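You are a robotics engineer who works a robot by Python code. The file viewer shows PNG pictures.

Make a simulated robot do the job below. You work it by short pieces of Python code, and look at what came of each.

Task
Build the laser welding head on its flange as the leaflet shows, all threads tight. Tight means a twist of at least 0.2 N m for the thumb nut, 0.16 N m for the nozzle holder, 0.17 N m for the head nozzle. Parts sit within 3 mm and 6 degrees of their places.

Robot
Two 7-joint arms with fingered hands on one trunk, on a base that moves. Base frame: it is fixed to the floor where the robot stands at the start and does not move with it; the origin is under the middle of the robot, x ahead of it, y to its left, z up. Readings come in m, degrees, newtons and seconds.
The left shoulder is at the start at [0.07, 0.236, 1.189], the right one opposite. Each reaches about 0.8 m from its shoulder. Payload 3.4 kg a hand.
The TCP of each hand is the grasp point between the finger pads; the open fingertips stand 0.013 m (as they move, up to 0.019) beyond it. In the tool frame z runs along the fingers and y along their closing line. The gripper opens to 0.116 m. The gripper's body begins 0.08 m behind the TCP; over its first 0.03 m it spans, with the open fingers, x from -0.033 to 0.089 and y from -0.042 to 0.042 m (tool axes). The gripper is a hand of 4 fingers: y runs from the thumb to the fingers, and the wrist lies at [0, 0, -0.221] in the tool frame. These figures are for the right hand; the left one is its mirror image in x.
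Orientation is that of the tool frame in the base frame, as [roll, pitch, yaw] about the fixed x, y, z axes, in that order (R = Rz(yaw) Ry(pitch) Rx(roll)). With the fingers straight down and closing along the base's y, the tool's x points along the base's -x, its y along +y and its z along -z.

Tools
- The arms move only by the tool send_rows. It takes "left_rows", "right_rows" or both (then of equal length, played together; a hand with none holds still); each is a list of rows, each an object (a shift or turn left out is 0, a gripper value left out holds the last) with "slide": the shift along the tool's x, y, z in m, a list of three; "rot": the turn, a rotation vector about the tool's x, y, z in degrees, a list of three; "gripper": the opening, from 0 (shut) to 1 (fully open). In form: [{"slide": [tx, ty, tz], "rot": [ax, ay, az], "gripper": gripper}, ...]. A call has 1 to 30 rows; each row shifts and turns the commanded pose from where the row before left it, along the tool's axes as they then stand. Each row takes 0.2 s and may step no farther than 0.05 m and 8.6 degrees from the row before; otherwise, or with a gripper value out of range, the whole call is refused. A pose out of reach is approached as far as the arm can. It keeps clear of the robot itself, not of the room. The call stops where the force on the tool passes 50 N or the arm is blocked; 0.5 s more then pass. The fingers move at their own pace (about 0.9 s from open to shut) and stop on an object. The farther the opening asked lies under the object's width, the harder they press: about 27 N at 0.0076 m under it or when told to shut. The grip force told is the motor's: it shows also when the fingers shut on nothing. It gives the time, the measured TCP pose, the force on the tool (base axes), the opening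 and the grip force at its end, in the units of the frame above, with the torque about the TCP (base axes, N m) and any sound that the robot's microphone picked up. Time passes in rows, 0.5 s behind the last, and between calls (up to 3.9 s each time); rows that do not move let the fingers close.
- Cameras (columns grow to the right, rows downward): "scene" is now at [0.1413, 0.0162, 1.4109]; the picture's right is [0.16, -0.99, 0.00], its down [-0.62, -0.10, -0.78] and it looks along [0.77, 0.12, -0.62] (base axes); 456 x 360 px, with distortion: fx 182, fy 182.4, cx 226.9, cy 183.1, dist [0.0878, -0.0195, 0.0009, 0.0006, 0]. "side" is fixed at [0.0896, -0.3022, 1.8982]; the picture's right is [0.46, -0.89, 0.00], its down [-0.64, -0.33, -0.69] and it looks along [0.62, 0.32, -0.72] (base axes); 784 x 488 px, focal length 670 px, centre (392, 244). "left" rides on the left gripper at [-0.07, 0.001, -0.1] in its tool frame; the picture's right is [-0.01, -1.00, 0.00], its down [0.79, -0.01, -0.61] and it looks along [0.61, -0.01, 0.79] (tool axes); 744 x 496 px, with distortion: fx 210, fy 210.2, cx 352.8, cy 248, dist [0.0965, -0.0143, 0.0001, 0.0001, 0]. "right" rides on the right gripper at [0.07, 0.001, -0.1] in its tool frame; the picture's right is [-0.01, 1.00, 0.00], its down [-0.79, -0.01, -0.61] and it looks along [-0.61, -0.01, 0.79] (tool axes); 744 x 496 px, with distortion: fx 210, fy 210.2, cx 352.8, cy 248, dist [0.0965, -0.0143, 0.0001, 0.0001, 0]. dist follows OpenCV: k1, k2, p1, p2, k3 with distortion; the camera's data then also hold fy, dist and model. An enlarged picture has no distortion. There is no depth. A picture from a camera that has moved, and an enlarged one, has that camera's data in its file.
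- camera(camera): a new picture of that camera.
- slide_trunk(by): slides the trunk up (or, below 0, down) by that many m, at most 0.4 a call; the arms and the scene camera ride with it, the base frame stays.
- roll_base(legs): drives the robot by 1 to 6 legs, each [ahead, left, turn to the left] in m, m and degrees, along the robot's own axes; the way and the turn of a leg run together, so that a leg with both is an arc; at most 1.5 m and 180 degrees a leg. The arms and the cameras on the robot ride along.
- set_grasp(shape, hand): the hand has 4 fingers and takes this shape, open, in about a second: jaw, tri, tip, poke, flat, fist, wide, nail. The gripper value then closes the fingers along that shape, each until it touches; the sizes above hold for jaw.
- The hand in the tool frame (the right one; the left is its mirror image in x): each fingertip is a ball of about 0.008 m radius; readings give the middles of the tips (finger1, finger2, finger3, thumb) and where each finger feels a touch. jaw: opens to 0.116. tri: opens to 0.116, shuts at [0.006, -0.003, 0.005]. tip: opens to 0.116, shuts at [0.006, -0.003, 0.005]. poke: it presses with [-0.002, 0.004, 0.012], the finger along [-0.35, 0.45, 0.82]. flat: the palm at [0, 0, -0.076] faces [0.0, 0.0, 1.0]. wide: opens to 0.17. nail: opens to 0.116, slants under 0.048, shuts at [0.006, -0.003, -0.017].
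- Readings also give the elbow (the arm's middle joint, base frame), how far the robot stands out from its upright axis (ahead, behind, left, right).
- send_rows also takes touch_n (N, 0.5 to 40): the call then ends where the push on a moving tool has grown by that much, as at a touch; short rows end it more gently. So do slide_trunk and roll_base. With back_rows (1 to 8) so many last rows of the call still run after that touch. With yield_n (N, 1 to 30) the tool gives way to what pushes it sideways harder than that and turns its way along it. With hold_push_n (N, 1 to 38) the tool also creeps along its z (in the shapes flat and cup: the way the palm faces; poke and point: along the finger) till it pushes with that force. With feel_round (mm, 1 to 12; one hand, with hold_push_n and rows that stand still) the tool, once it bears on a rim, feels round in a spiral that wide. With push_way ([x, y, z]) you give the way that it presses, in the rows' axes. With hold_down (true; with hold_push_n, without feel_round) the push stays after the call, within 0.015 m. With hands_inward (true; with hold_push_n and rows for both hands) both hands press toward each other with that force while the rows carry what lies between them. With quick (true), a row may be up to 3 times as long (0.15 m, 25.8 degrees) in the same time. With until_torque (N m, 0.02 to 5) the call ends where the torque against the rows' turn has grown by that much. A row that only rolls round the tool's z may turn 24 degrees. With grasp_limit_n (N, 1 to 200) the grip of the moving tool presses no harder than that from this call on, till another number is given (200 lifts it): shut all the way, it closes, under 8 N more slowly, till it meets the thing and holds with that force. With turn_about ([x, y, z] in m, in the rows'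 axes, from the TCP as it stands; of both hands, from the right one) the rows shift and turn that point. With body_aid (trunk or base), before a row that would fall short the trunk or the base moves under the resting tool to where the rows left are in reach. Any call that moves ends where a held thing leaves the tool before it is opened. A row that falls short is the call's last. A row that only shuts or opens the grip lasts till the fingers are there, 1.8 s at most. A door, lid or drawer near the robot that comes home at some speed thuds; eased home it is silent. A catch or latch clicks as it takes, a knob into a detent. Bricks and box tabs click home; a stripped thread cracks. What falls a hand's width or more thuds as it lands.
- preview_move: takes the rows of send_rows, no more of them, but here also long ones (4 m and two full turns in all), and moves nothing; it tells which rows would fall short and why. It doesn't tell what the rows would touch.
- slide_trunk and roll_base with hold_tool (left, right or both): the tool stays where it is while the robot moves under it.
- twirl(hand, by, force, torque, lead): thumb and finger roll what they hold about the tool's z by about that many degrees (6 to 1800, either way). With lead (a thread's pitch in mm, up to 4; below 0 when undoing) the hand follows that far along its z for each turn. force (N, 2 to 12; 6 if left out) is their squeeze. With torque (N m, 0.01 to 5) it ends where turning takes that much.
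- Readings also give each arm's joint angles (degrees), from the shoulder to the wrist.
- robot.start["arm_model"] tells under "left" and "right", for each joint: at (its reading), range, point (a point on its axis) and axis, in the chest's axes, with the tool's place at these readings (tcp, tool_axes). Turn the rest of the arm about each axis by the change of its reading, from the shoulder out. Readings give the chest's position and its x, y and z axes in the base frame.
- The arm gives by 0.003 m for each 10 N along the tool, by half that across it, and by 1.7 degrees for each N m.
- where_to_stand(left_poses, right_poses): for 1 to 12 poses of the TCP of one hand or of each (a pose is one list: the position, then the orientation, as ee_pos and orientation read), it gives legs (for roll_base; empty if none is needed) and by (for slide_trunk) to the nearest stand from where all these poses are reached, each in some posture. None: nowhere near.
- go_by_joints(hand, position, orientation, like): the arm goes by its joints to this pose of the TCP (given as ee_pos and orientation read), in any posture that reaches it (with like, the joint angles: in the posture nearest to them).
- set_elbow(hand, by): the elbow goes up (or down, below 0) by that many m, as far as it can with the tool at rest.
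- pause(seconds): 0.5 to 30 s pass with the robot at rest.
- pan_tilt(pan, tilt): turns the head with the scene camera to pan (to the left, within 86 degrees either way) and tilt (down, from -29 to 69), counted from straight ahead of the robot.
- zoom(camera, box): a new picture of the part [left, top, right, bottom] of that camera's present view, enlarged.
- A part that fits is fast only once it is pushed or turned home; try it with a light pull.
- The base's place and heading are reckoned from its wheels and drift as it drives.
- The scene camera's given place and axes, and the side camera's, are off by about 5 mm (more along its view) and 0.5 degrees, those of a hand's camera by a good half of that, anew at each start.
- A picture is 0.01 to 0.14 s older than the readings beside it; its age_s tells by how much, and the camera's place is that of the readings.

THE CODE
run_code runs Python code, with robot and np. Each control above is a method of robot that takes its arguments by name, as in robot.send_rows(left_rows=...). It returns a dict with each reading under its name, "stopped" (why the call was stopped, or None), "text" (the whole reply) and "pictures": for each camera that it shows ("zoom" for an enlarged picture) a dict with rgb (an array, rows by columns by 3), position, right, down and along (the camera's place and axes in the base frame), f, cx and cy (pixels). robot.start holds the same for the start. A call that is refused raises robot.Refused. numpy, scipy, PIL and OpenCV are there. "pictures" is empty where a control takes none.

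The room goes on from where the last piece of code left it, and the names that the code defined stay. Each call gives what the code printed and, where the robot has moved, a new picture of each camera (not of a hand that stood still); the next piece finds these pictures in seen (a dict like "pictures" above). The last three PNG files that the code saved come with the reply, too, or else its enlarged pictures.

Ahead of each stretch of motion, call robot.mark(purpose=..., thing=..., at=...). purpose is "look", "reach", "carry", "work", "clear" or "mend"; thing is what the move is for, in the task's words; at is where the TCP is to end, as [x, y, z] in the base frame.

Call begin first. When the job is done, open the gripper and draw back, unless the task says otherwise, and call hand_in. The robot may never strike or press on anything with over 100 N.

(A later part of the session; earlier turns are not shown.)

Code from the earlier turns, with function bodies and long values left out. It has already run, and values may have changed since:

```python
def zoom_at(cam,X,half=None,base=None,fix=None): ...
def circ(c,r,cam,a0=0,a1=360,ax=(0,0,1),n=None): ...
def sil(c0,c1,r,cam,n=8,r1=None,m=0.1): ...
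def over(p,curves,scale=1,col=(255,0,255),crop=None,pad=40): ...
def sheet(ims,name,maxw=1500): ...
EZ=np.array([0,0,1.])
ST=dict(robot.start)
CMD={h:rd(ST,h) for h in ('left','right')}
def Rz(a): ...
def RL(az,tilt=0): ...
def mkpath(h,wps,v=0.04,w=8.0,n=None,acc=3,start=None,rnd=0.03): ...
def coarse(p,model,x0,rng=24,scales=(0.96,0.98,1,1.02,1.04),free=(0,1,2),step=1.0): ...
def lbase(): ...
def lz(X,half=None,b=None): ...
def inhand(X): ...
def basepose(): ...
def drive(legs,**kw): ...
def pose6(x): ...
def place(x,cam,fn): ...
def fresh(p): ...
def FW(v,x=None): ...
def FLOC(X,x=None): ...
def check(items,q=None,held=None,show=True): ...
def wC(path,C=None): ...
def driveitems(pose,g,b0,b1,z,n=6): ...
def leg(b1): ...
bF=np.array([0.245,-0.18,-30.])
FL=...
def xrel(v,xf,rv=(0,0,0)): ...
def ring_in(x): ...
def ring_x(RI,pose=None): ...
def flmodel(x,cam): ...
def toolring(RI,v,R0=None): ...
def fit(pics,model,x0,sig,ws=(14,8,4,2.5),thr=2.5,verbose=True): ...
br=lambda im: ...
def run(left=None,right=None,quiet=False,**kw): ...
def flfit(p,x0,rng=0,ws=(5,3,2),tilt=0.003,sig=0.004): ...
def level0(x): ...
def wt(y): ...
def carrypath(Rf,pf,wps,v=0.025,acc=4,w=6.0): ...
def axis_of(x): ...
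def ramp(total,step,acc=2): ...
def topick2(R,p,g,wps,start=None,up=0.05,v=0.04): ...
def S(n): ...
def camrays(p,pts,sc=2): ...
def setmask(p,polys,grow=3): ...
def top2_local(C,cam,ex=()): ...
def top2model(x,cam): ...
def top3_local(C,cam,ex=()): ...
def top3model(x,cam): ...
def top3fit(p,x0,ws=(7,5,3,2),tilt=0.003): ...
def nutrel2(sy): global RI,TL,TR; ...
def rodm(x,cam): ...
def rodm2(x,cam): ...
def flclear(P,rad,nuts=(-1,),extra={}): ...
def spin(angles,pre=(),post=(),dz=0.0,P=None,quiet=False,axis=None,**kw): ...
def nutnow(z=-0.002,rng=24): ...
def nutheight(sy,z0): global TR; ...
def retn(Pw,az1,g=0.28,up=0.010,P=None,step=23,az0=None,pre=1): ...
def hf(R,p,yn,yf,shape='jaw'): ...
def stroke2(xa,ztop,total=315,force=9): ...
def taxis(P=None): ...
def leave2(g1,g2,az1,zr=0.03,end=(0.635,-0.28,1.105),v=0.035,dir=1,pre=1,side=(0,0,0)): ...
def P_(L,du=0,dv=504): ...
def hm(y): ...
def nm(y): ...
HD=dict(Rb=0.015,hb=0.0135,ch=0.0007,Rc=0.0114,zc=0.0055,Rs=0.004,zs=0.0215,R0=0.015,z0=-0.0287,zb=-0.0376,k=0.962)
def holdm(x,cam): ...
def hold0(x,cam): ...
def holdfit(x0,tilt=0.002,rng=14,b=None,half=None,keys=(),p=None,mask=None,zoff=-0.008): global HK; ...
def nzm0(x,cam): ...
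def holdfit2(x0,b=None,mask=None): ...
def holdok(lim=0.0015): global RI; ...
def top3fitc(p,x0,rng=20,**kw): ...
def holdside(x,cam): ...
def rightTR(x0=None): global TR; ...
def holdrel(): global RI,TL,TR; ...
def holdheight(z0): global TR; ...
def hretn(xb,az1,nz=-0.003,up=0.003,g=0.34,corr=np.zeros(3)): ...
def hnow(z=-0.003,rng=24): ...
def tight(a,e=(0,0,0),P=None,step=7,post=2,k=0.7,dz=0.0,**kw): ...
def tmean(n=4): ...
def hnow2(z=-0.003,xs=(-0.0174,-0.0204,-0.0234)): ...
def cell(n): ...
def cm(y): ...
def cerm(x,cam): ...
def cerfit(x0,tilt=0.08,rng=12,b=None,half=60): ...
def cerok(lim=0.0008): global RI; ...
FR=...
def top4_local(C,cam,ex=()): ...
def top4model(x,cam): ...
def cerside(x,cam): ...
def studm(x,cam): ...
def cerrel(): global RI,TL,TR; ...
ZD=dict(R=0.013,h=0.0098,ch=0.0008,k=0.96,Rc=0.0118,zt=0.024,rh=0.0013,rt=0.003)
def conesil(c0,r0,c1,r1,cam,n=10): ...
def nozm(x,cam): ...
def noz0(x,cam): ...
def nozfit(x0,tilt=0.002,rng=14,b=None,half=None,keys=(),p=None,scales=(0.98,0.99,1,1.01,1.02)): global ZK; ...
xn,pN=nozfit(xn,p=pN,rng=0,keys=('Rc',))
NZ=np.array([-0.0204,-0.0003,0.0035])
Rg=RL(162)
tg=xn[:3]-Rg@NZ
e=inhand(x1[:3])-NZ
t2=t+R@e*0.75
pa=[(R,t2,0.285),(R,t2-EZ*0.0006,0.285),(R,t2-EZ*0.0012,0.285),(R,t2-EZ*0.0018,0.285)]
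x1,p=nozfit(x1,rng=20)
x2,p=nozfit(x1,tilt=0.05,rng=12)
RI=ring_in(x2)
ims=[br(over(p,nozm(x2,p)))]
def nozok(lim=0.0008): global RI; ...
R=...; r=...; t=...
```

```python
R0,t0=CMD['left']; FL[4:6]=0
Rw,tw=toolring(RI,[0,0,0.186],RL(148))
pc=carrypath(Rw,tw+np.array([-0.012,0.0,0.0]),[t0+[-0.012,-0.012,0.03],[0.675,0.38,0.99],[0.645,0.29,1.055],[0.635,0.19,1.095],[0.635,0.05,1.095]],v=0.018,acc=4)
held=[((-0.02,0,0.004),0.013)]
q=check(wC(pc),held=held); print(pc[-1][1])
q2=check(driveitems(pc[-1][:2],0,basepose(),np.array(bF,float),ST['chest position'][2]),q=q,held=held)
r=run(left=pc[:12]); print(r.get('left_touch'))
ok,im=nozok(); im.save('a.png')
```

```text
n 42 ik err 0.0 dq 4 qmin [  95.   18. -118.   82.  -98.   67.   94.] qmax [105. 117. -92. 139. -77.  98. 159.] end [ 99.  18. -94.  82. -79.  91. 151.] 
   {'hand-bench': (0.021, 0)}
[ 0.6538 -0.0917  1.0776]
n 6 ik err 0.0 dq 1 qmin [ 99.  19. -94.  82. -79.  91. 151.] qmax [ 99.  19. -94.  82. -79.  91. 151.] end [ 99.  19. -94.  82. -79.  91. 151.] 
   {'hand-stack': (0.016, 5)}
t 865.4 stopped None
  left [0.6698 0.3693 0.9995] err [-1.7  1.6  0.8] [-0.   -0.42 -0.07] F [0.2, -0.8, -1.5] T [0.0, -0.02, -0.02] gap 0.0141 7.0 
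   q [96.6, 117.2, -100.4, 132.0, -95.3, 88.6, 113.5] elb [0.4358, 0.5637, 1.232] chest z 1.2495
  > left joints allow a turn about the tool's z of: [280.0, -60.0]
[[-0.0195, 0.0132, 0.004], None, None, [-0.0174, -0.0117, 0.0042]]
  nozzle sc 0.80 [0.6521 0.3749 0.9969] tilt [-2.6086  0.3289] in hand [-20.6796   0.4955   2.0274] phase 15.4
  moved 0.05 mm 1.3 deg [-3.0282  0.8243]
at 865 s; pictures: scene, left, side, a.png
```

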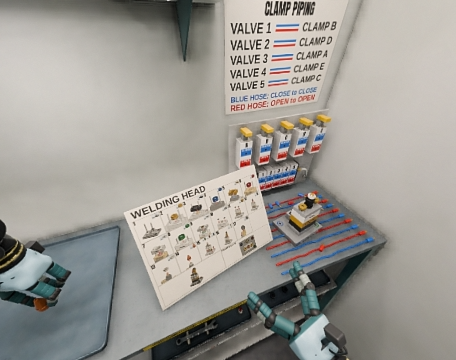

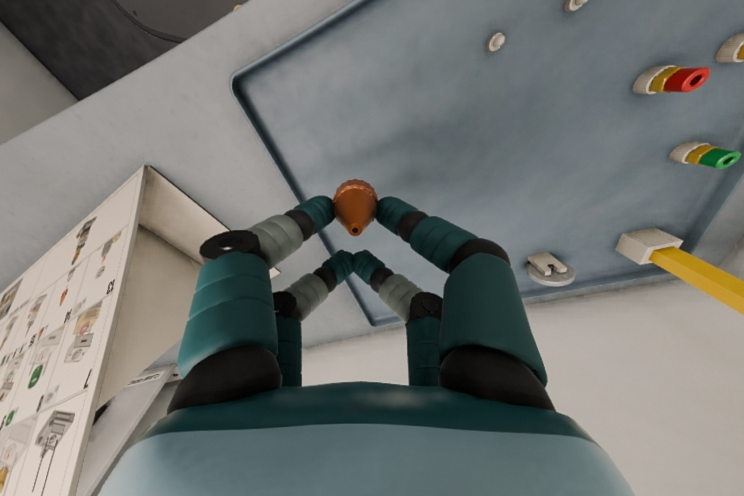

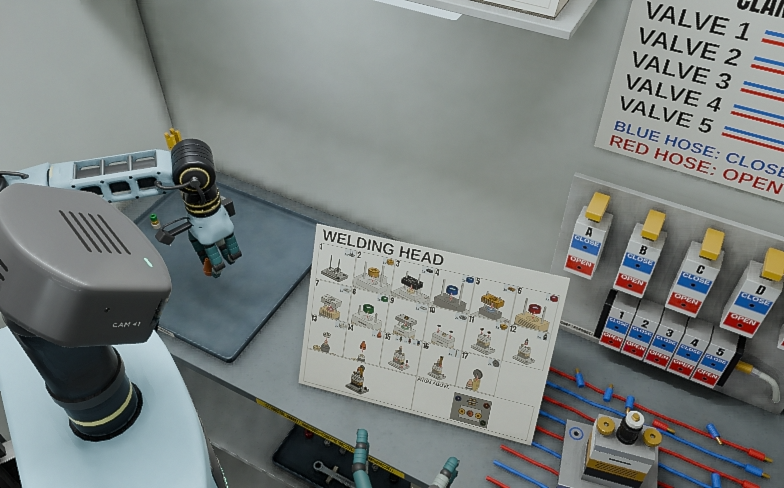

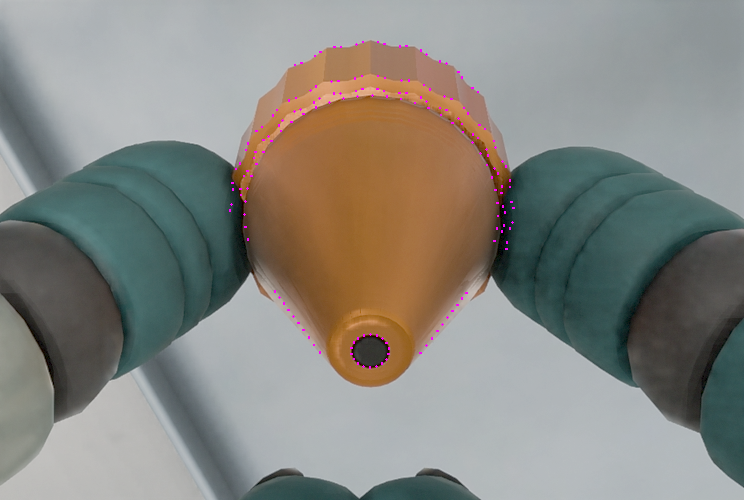

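```python
r=run(left=pc[12:22],grasp_limit_n=11); ok,im=nozok(0.001); ims=[im]
if ok:
    r=run(left=pc[22:]); ok,im=nozok(0.001); ims.append(im)
if ok:
    r=drive([leg(bF)]); ok,im=nozok(0.001); ims=[im]
    pR=zoom_at('right',FW([0,0,0.047],FR),half=90); FR=flfit(pR,FR,rng=30)
    x0=level0(FR[:6]+np.array([-0.002,-0.003,0,0,0,0])); b=lbase(); pL=lz(FW([0,0,0.11],x0),half=130,b=b)
    br(over(pL,top3model(x0,fresh(pL)),scale=2)).save('b.png'); ims.append(over(pR,flmodel(FR,pR)))
sheet(ims,'a.png')
```

```text
t 868.7 stopped None
  left [0.6367 0.2237 1.0804] err [-1.5  1.6 -1.7] [ 0.29 -0.41 -0.22] F [-0.6, 0.6, -1.0] T [-0.03, -0.01, -0.02] gap 0.0139 10.9 
   q [99.8, 89.0, -87.4, 138.2, -80.0, 98.7, 144.4] elb [0.5583, 0.5135, 1.2563] chest z 1.2495
  > left joints allow a turn about the tool's z of: [310.0, -20.0]
  nozzle sc 0.79 [0.6194 0.2309 1.0807] tilt [-2.9066  1.1349] in hand [-20.7394   0.2747   1.7374] phase 11.3
  moved 0.37 mm 1.1 deg [-4.0492  0.5719]
t 873.8 stopped None
  left [ 0.6521 -0.0908  1.0762] err [-1.7  0.9 -1.4] [ 0.41 -0.56 -0.01] F [-0.2, 1.0, -0.3] T [0.0, 0.04, 0.0] gap 0.0134 11.0 
   q [99.8, 19.2, -93.8, 83.9, -79.5, 91.0, 152.1] elb [0.6541, 0.2152, 1.2918] chest z 1.2472
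  > left joints allow a turn about the tool's z of: [320.0, -20.0]
  nozzle sc 0.75 [ 0.6363 -0.0808  1.0763] tilt [-2.7442  1.9791] in hand [-20.6538   0.2359   1.9576] phase 4.2
  moved 0.24 mm 1.1 deg [-5.1167  0.5536]
t 876.4 stopped None
  left [ 0.6841 -0.403   1.075 ] err [0. 0. 0.] [ 0.18 -0.53 -0.02] F [0.8, -0.4, -0.4] T [-0.07, 0.01, -0.02] gap 0.0134 11.1 
   q [99.8, 19.4, -93.7, 84.0, -79.4, 90.9, 152.1] elb [0.6857, -0.0947, 1.2924] chest z 1.2473
  base [0.2478, -0.1857, -30.6] out [0.542, 0.263, 0.362, 0.464] [0.2482, -0.1874, 1.2473] -30.67
  nozzle sc 0.74 [ 0.6665 -0.3919  1.0739] tilt [-2.84    2.0085] in hand [-20.7371   0.2215   1.7398] phase 3.9
  moved 0.23 mm 0.1 deg [-5.2132  0.5972]
  flange [ 688.4219 -375.9083  889.8969] [11.4295  0.0014 -0.2281] top [0.2204 0.0352] sc 0.74
at 876 s; pictures: scene, right, left, side, b.png, a.png
```

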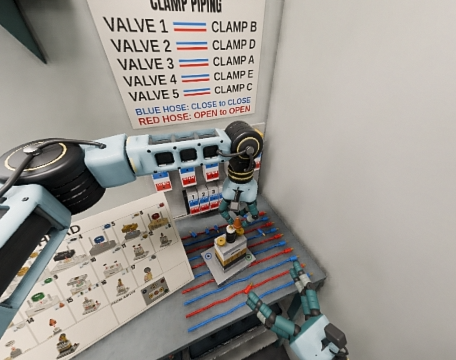

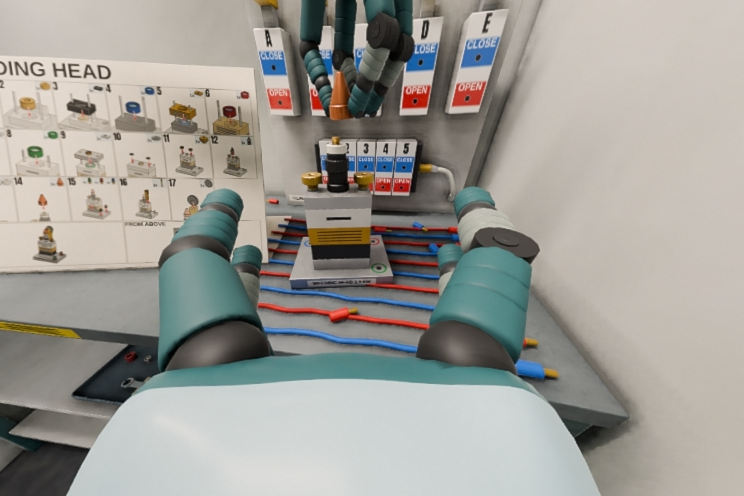

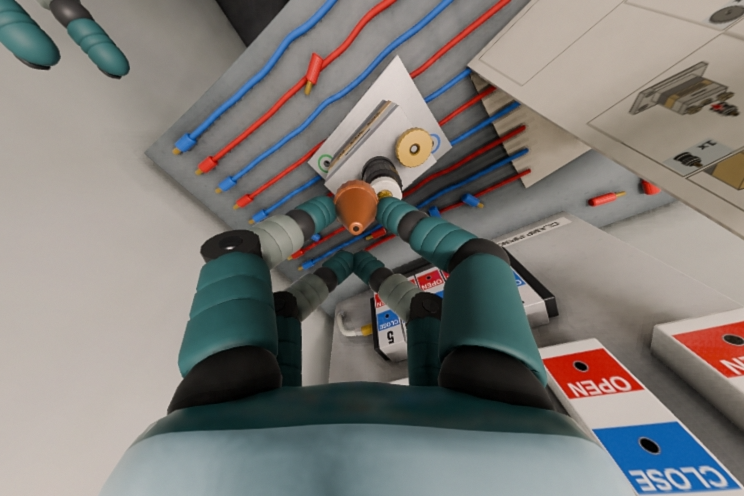

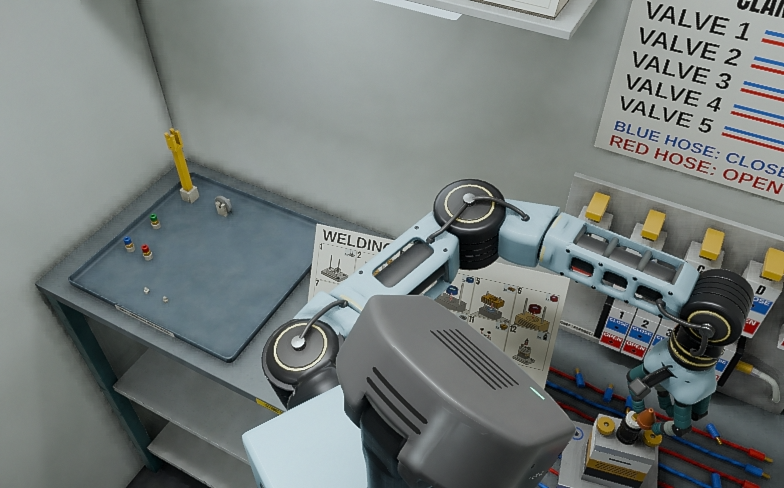

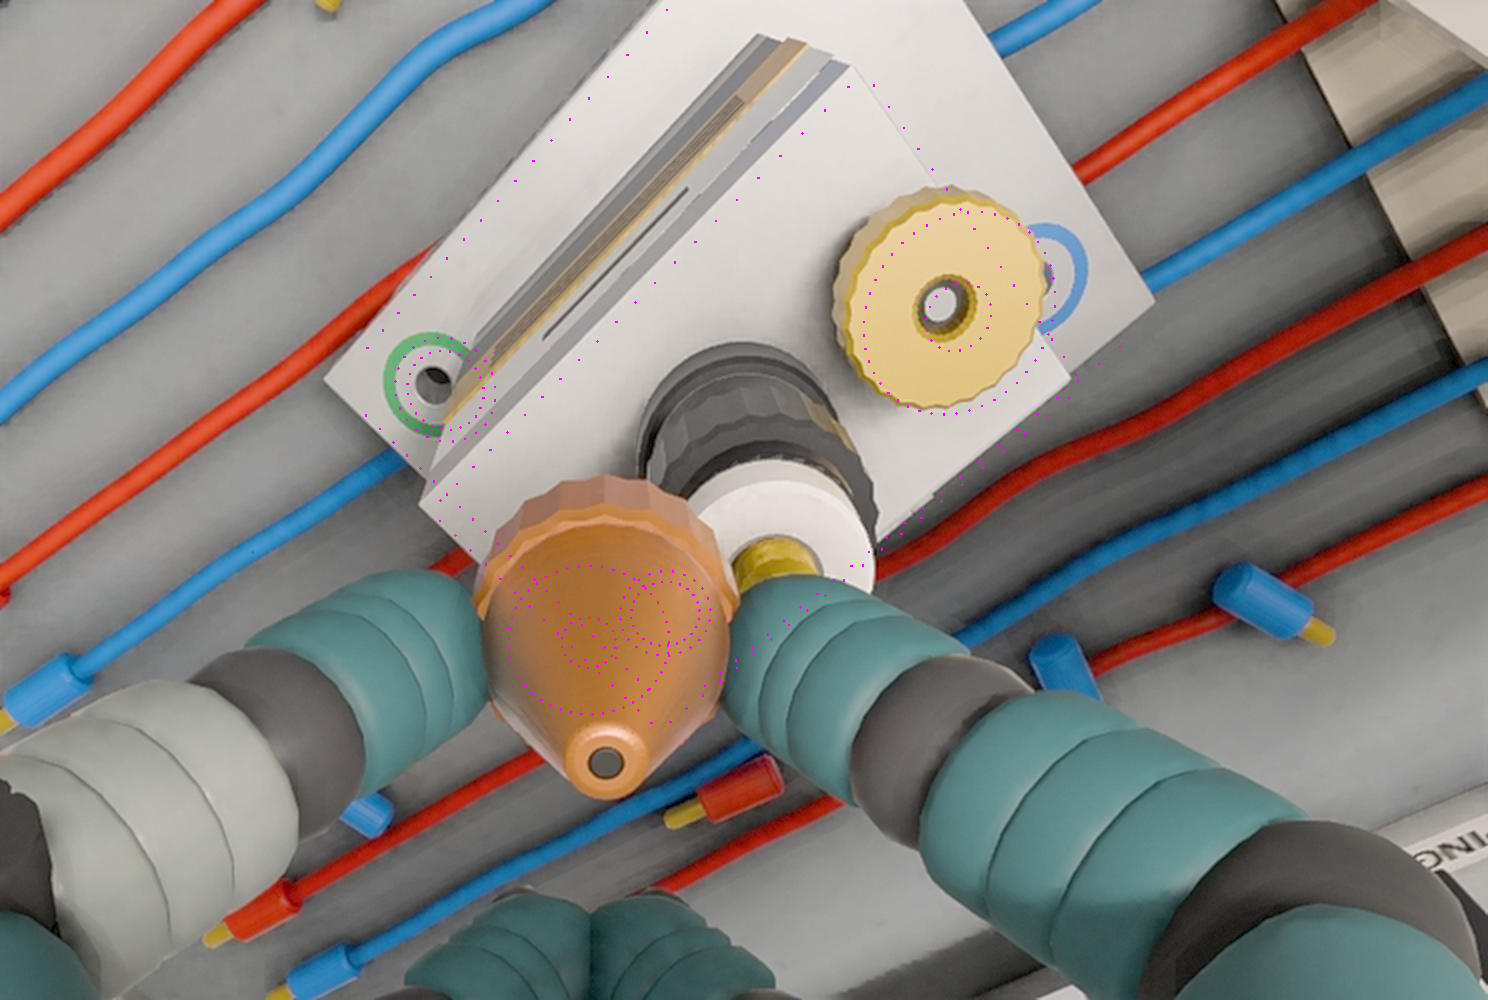

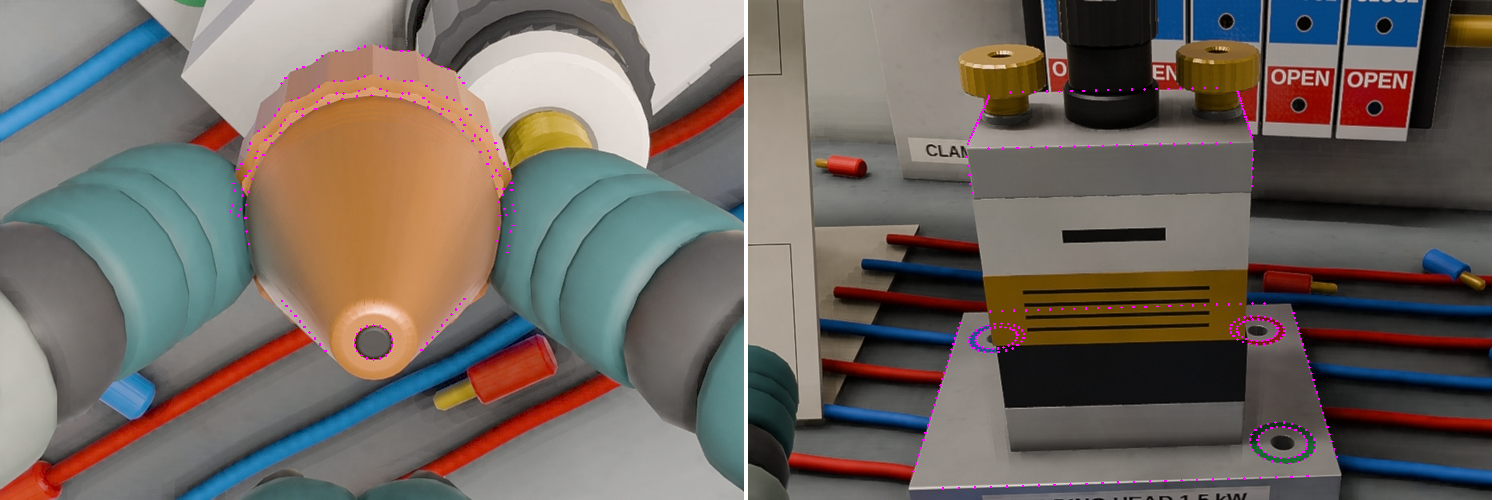

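```python
polyZ=[[(-600,900),(0,755),(130,680),(190,678),(245,640),(370,568),(450,570),(470,590),(490,525),(560,478),(620,470),(690,498),(735,570),(800,570),(880,595),(965,650),(1040,688),(1100,700),(1300,812),(1400,845),(2100,900),(2100,1700),(1100,1700),(1060,1000),(920,855),(855,808),(720,715),(640,795),(580,800),(490,710),(365,798),(295,845),(110,1000),(110,1700),(-600,1700)],
 [(400,975),(500,888),(590,905),(660,888),(780,980),(850,1700),(300,1700)]]
MASKZ=[camrays(pL,P) for P in polyZ]; FLSEL=[0,1,2,3,8,9]
def top5_local(C,cam,ex=()):
    o=top3_local(C,cam); c=np.array([0,0,0.1322]); D=HD
    return o+[circ(c-EZ*0.0008,0.0147,cam,-60,60),circ(c+EZ*(D['z0']-0.0005),D['R0'],cam,-50,50,n=18),circ(c+EZ*(D['zb']+0.0005),D['R0'],cam,-50,50,n=18)]
def top5model(x,cam): return place(x,cam,top5_local)
def top5fit(p,x0,rng=10,tilt=0.004):
    fresh(p); x=coarse(p,top5model,np.array(x0[:6],float),rng=rng,scales=(0.99,1,1.01)); x=fit([p],top5model,x,[.004,.004,.004,0.02,tilt,tilt],ws=(5,3,2),thr=1.5); print('  top5',x[:3]*1000,np.degrees(x[3:6])); return x
b=lbase(); pL2=lz(FW([0,0,0.08],x0),half=150,b=b); setmask(pL2,MASKZ); TL=top5fit(pL2,x0,rng=20); FL[:6]=TL
R1,t1=toolring(RI,[0,0,0.1675],RL(156))
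pa=mkpath('left',[(R1,t1+[0,0,0.008]),(R1,t1)],v=0.008,w=3,rnd=0.006)
q=check(wC(pa)); print([np.round(FLOC(p[1]+p[0]@RI[1])*1000,1) for p in pa])
over(pL2,top5model(TL,pL2),scale=2).save('a.png')
```

```text
fit: inl 238/402 med 0.24 px
  top5 [ 684.0972 -380.3472  889.9825] [11.3311 -0.1485  0.3702]
n 8 ik err 0.0 dq 1 qmin [ 97.  20. -95.  80. -79.  91. 152.] qmax [ 99.  22. -94.  83. -77.  91. 155.] end [ 97.  22. -95.  80. -78.  91. 155.] 
   {'hand-stack': (-0.001, 7)}
[array([-19.3,  -7.8, 183.2]), array([-16.4,  -6.6, 182. ]), array([-12. ,  -4.8, 180.2]), array([ -7.3,  -2.9, 178.4]), array([ -2.6,  -1. , 176.4]), array([ -0.1,  -0.1, 172.9]), array([ -0. ,  -0. , 169.2]), array([ -0. ,   0. , 167.5])]
at 876 s; pictures: a.png
```

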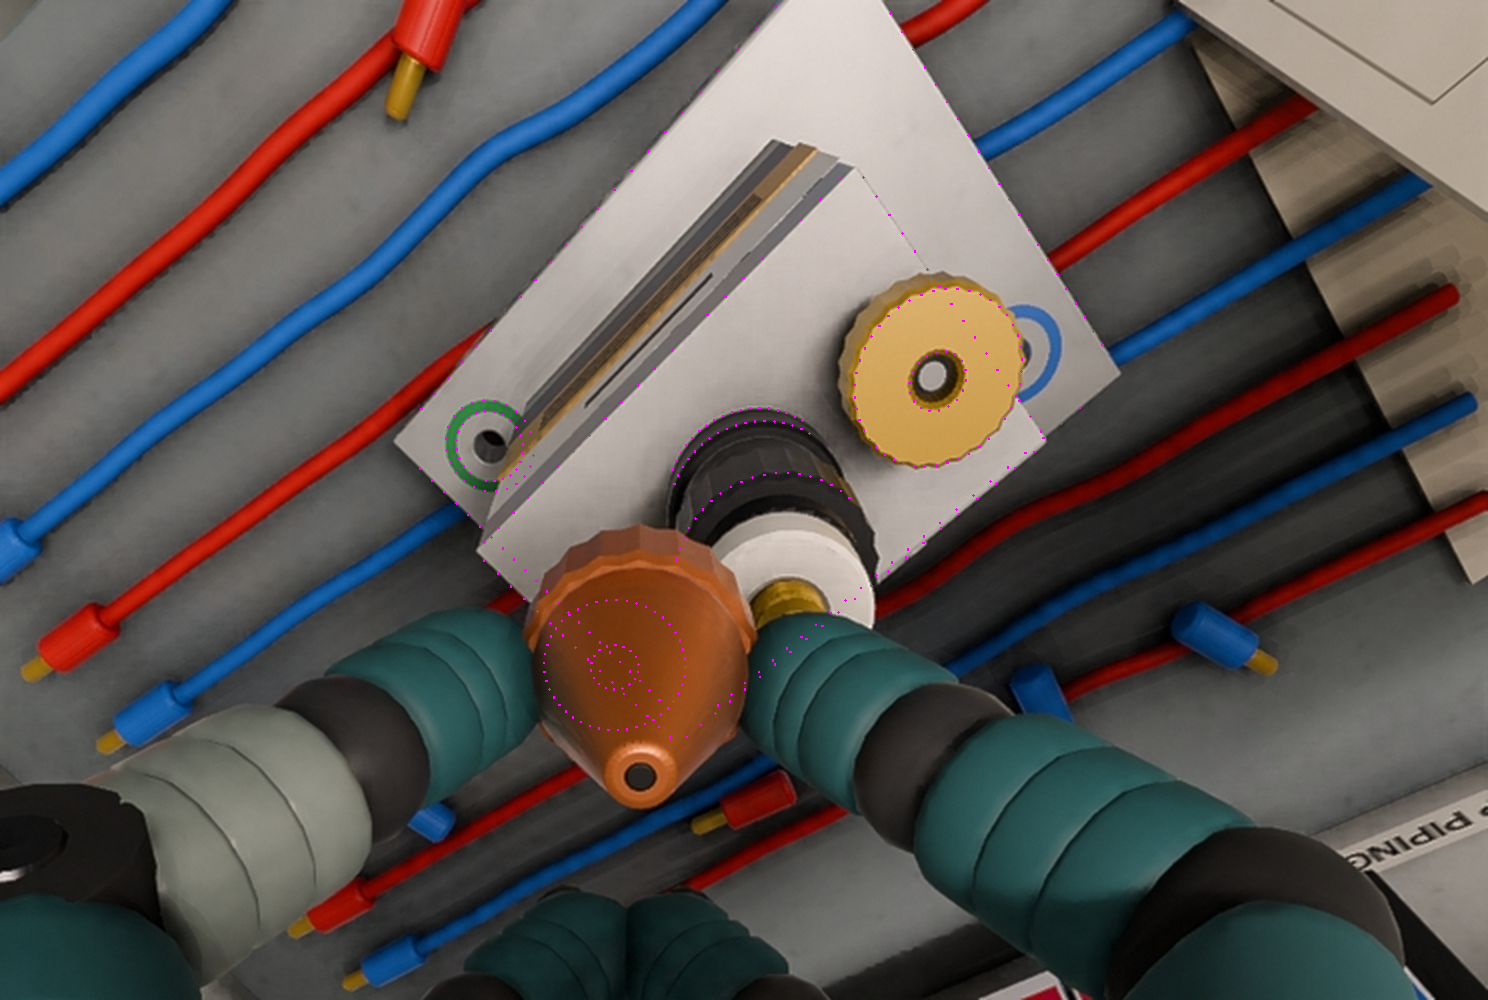

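```python
r=run(left=pa)
def nozside(x,cam):
    D=ZD; c=x[:3]; ax=axis_of(x)
    return [circ(c-ax*(D['h']-0.0003),D['R']-0.0007,cam,-70,70,ax),circ(c-ax*D['ch'],D['R']-0.0003,cam,-60,60,ax),circ(c+ax*D['zt'],0.0026,cam,100,260,ax,n=8)]+conesil(c+ax*0.0008,0.0113,c+ax*(D['zt']-0.0006),D['rt'],cam,n=16)
def nozrel():
    global TL,RI,XS
    b=lbase(); pL=lz(FW([0,0,0.08],TL),half=150,b=b); setmask(pL,MASKZ); TL=top5fit(pL,TL,rng=8)
    xa,p=nozfit(ring_x(RI),tilt=0.08,b=b); RI=ring_in(xa); Rf=pose6(TL)[0]; ax=Rf.T@axis_of(xa); v=FLOC(xa[:3],TL); print('L: band top',v*1000,'bottom',(v-ax*ZD['h'])*1000,'tilt',np.degrees(ax[:2]))
    pR=zoom_at('right',FW([0,0,0.156],FR),half=50)
    XS=xrel([0,0,0.1322],FR)[:3]; XS=coarse(pR,studm2,XS,rng=16,scales=(1,),free=(1,2)); XS=fit([pR],studm2,XS,[0,.002,.002],ws=(3,2),thr=1.0,verbose=False)
    Rr=Rz(np.degrees(FR[3])); a2=Rr@ax; x=np.r_[XS+Rr@(v-[0,0,0.1322]),xa[3:7],a2[:2]/a2[2]]; x=fit([pR],nozside,x,[0,.002,.002,0,0,0,0,0,0.03],ws=(7,5,3,2),thr=1.2)
    v2=Rr.T@(x[:3]-XS)+[0,0,0.1322]; a3=Rr.T@axis_of(x); print('R: band top',v2*1000,'bottom',(v2-a3*ZD['h'])*1000,'tilt',np.degrees(a3[:2]))
    return xa,v,ax,v2,a3,[over(pL,top5model(TL,pL)),br(over(p,nozm(xa,p))),br(over(pR,nozside(x,pR)+studm2(XS,pR)))]
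def studm2(x,cam):
    c=x[:3]; D=HD
    return [circ(c-EZ*0.0008,0.0147,cam,-80,80),circ(c+EZ*0.0062,0.0118,cam,-70,70)]+sil(c,c+EZ*D['zc'],0.0121,cam,n=6,m=0.2)+sil(c-EZ*0.013,c-EZ*0.001,0.0148,cam,n=10)
xa,v,ax,v2,a3,ims=nozrel(); sheet(ims,'a.png')
```

```text
t 878.3 stopped None
  left [ 0.7037 -0.3863  1.0573] err [-0.5  1.7  0.1] [ 0.07 -0.18 -0.04] F [0.9, -0.1, -1.0] T [0.01, -0.03, -0.02] gap 0.0134 11.2 
   q [97.5, 21.8, -94.5, 80.9, -77.8, 90.8, 155.4] elb [0.6917, -0.091, 1.2793] chest z 1.2462
  > left joints allow a turn about the tool's z of: [320.0, -20.0]
  fit: inl 250/402 med 0.31 px
  top5 [ 684.3453 -380.977   889.1089] [11.2686  0.0092  0.2249]
  nozzle sc 0.71 [ 0.6849 -0.3796  1.0581] tilt [0.0081 0.3692] in hand [-20.9625   0.231    1.1092] phase 13.7
L: band top [  0.1644   1.2245 169.0204] bottom [  0.1921   1.1537 158.0381] tilt [-0.1447  0.3697]
  fit: inl 45/83 med 0.43 px
R: band top [  0.1797   1.3005 168.4367] bottom [  0.2125   1.2546 157.4543] tilt [-0.171   0.2396]
at 878 s; pictures: scene, left, side, a.png
```

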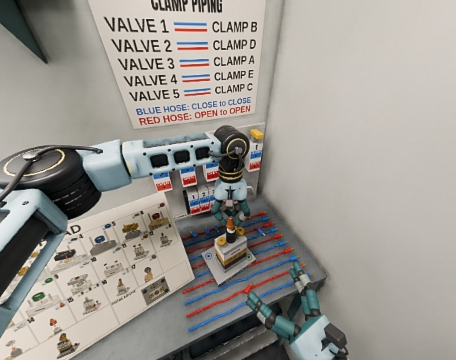

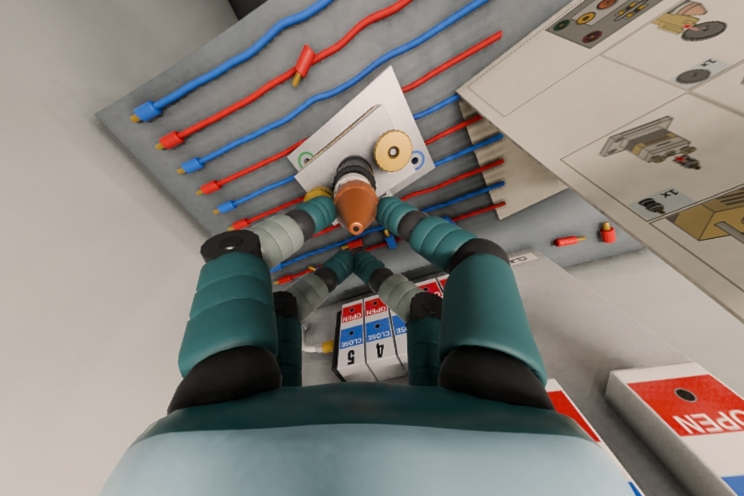

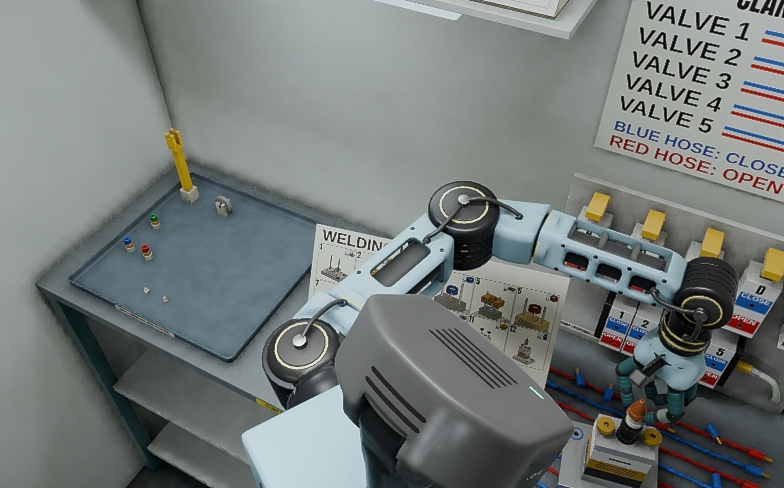

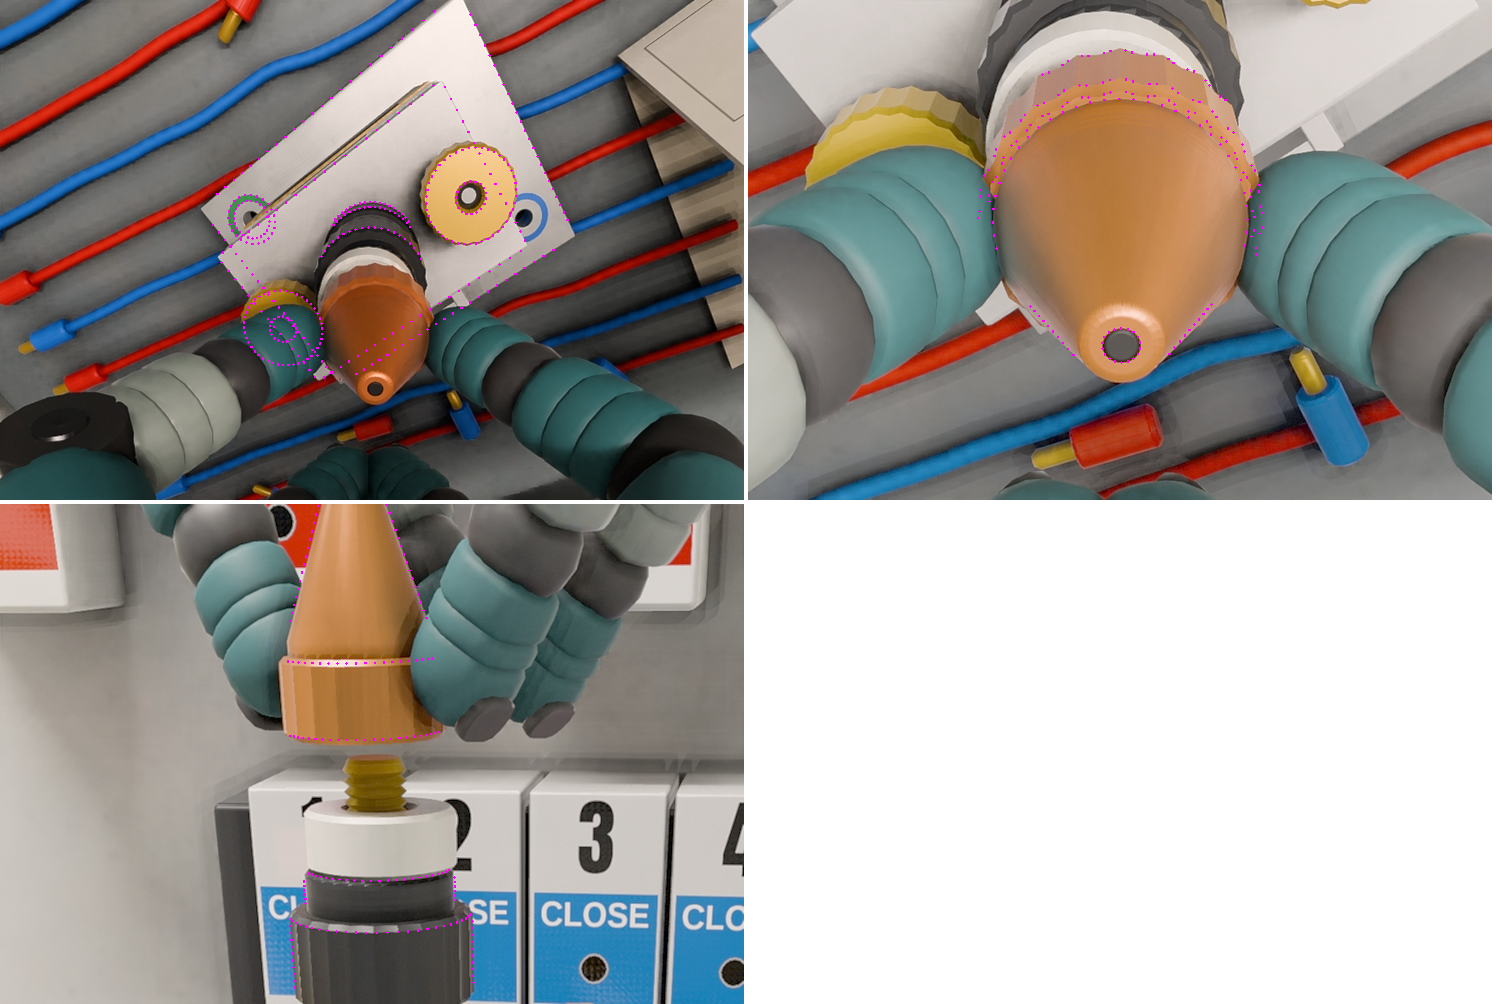

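```python
R1,t1=CMD['left']; c=-Rz(np.degrees(TL[3]))@np.array([0.00015,0.00122,0])*0.88
pa=[(R1,t1+c*0.7-EZ*0.0005,0.0),(R1,t1+c-EZ*0.0018,0.0)]+[(R1,t1+c-EZ*z,0.0) for z in (0.0035,0.005,0.0062,0.0072,0.008)]
r=run(left=pa,touch_n=2.5); print(r.get('left_touch'))
xa,v,ax,v2,a3,ims=nozrel(); sheet(ims,'a.png')
```

```text
t 879.9 stopped None
  left [ 0.704  -0.388   1.0507] err [-0.3  1.   1.5] [ 0.07 -0.18 -0.04] F [-0.9, -0.7, 1.2] T [-0.01, 0.04, -0.01] gap 0.0133 11.1 
   q [96.8, 21.6, -94.9, 80.6, -78.4, 90.1, 155.2] elb [0.6925, -0.0888, 1.2775] chest z 1.2462
  > left joints allow a turn about the tool's z of: [320.0, -20.0]
[[-0.0192, 0.0134, 0.0037], None, None, [-0.0191, -0.0123, 0.005]]
  fit: inl 245/402 med 0.33 px
  top5 [ 684.5011 -380.8074  888.4089] [11.301   0.0632  0.2312]
  nozzle sc 0.74 [ 0.685  -0.3809  1.0497] tilt [ 0.0552 -0.0259] in hand [-20.8279   0.4258   1.4797] phase 12.8
L: band top [ -0.1766  -0.0557 161.3412] bottom [ -0.1417  -0.0609 150.3587] tilt [-0.1821  0.0269]
  fit: inl 77/83 med 0.41 px
R: band top [ -0.1573   0.0394 160.8709] bottom [ -0.1074   0.1087 149.8886] tilt [-0.2606 -0.3612]
at 880 s; pictures: scene, left, side, a.png
```

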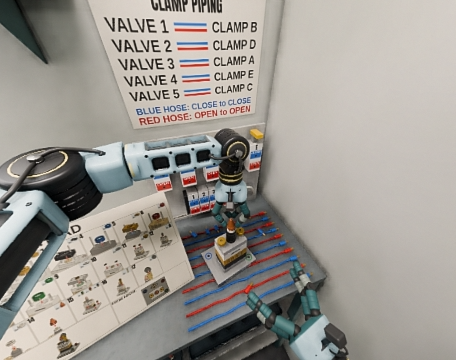

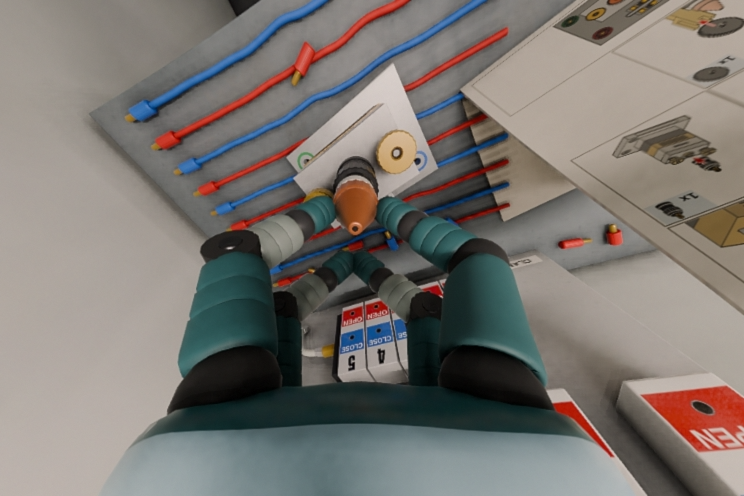

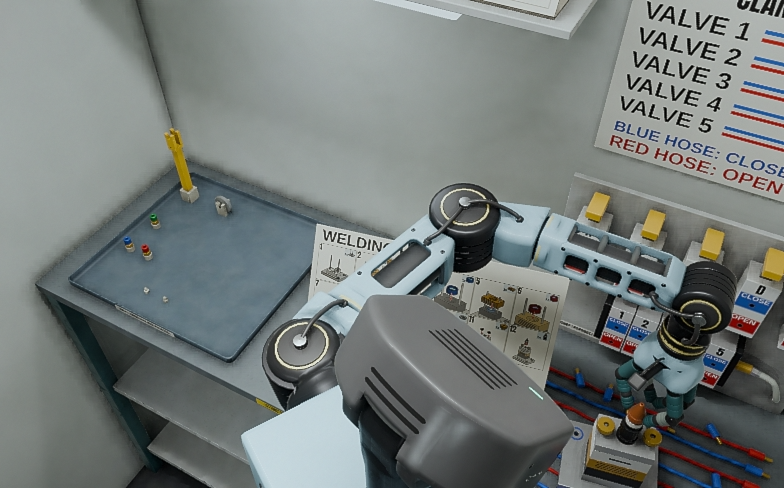

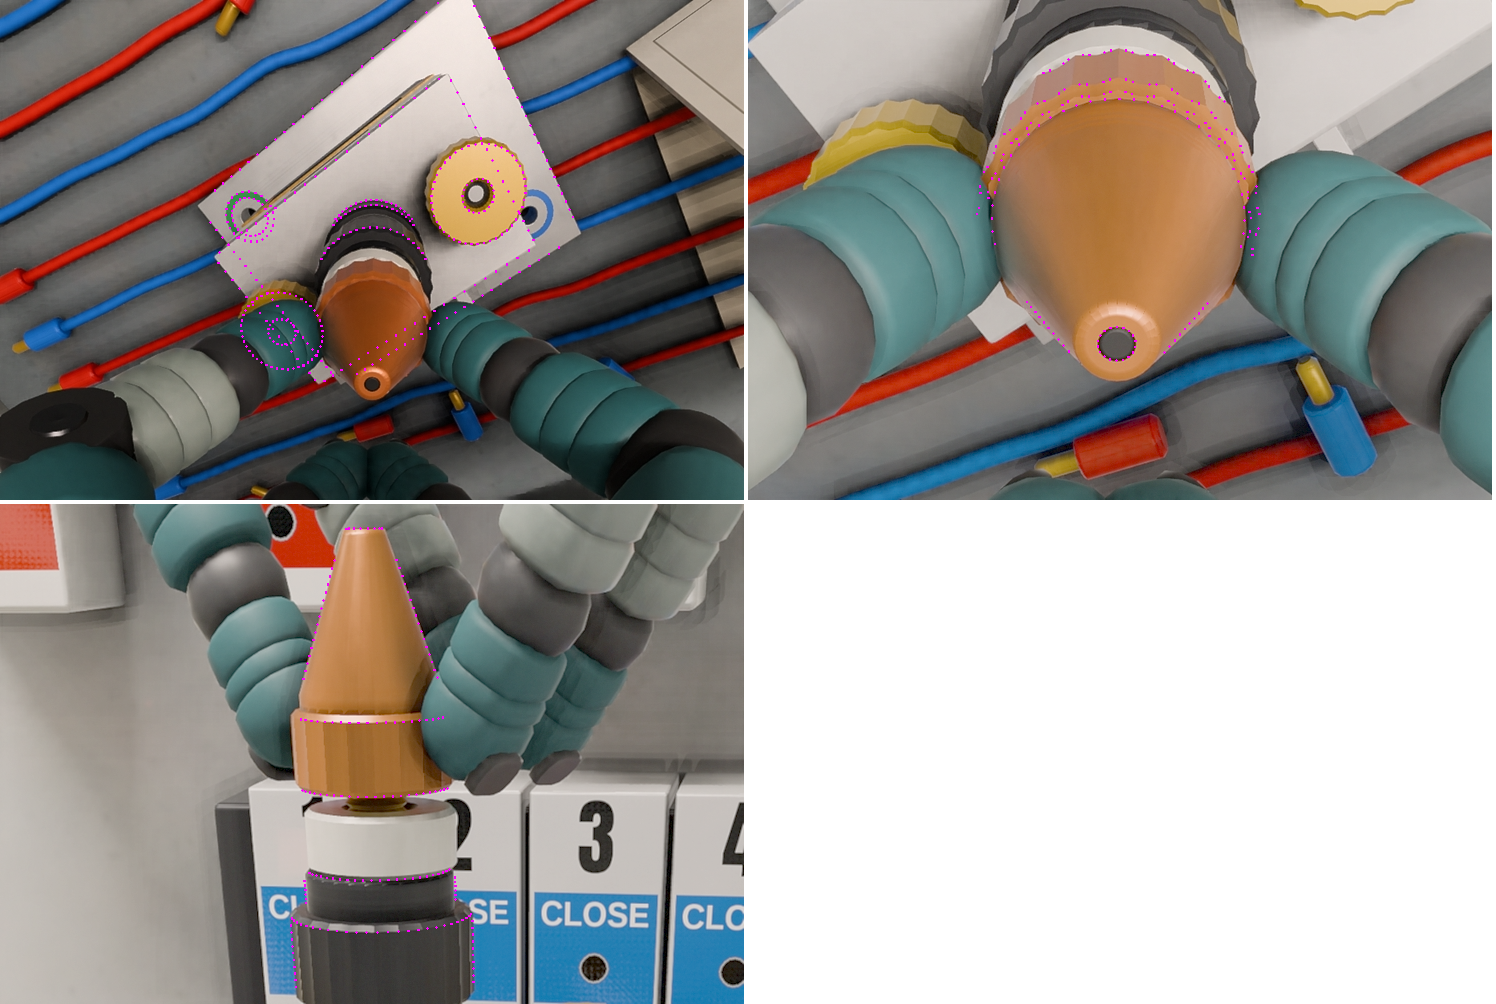

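```python
def nozheight(z0):
    global XS
    pR=zoom_at('right',FW([0,0,0.153],FR),half=50)
    XS=coarse(pR,studm2,XS,rng=10,scales=(1,),free=(1,2)); XS=fit([pR],studm2,XS,[0,.002,.002],ws=(3,2),thr=1.0,verbose=False)
    x=np.r_[XS+EZ*(z0-0.1322),0.0125,0,0,0,0,0]; x=coarse(pR,nozside,x,rng=6,scales=(1,),free=(1,2)); x=fit([pR],nozside,x,[0,.002,.002,0,0,0,0,0,0.01],ws=(3,2),thr=1.2,verbose=False)
    v2=Rz(-np.degrees(FR[3]))@(x[:3]-XS)+[0,0,0.1322]; print('R: band top',v2*1000,'bottom %.2f'%((v2[2]-ZD['h'])*1000)); return v2[2],br(over(pR,nozside(x,pR)+studm2(XS,pR)))
R,t=CMD['left']; A=-R.T@EZ; Pz=RI[1]+np.array([0.0008,0.0001,0.002]); print(A,Pz)
sim=[(Rz(-a)@R,t+R@Pz-Rz(-a)@R@Pz,0) for a in np.linspace(0,314,27)]; q=check(wC(sim))
robot.mark(purpose='work',thing='head nozzle',at=[float(a) for a in t])
r,tot=spin(ramp(314,13.5,acc=2),pre=[(0.0004,None)],dz=0.0009,P=Pz,axis=A,quick=True,until_torque=0.14,grasp_limit_n=9)
TURNZ=[tot]
zn,im=nozheight(0.160); xb,p=nozfit(ring_x(RI),tilt=0.02,rng=20); sheet([im,br(over(p,nozm(xb,p)))],'a.png')
```

```text
[ 0.0947 -0.0163  0.9954] [-0.02    0.0005  0.0035]
n 27 ik err 0.0 dq 14 qmin [  92.   15.  -95.   77.  -90.   85. -157.] qmax [ 97.  33. -89. 103. -78.  94. 154.] end [  92.   28.  -89.   88.  -84.   89. -157.] 
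   {'hand-stack': (-0.011, 3)}
t 886.0 stopped None
  left [ 0.7037 -0.3726  1.0517] err [-0.4  0.6  3.8] [-0.03 -0.37 -0.01] F [-0.1, 0.3, 2.3] T [-0.01, 0.03, 0.01] gap 0.0134 8.9 
   q [93.2, 28.8, -89.8, 89.6, -83.1, 88.7, -156.5] elb [0.6992, -0.0525, 1.2631] chest z 1.246
  > left joints allow a turn about the tool's z of: [10.0, -330.0]
  turned 314.0 az -158.1 axis torque 0.016 [[-0.0192, 0.0114, 0.0041], None, None, [-0.0184, -0.0121, 0.0039]]
R: band top [ -0.0109  -0.0541 159.9859] bottom 149.00
  nozzle sc 0.77 [ 0.6852 -0.3811  1.0486] tilt [ 0.4088 -0.1783] in hand [-20.4551   0.2528   1.336 ] phase 7.2
at 886 s; pictures: scene, left, side, a.png
```

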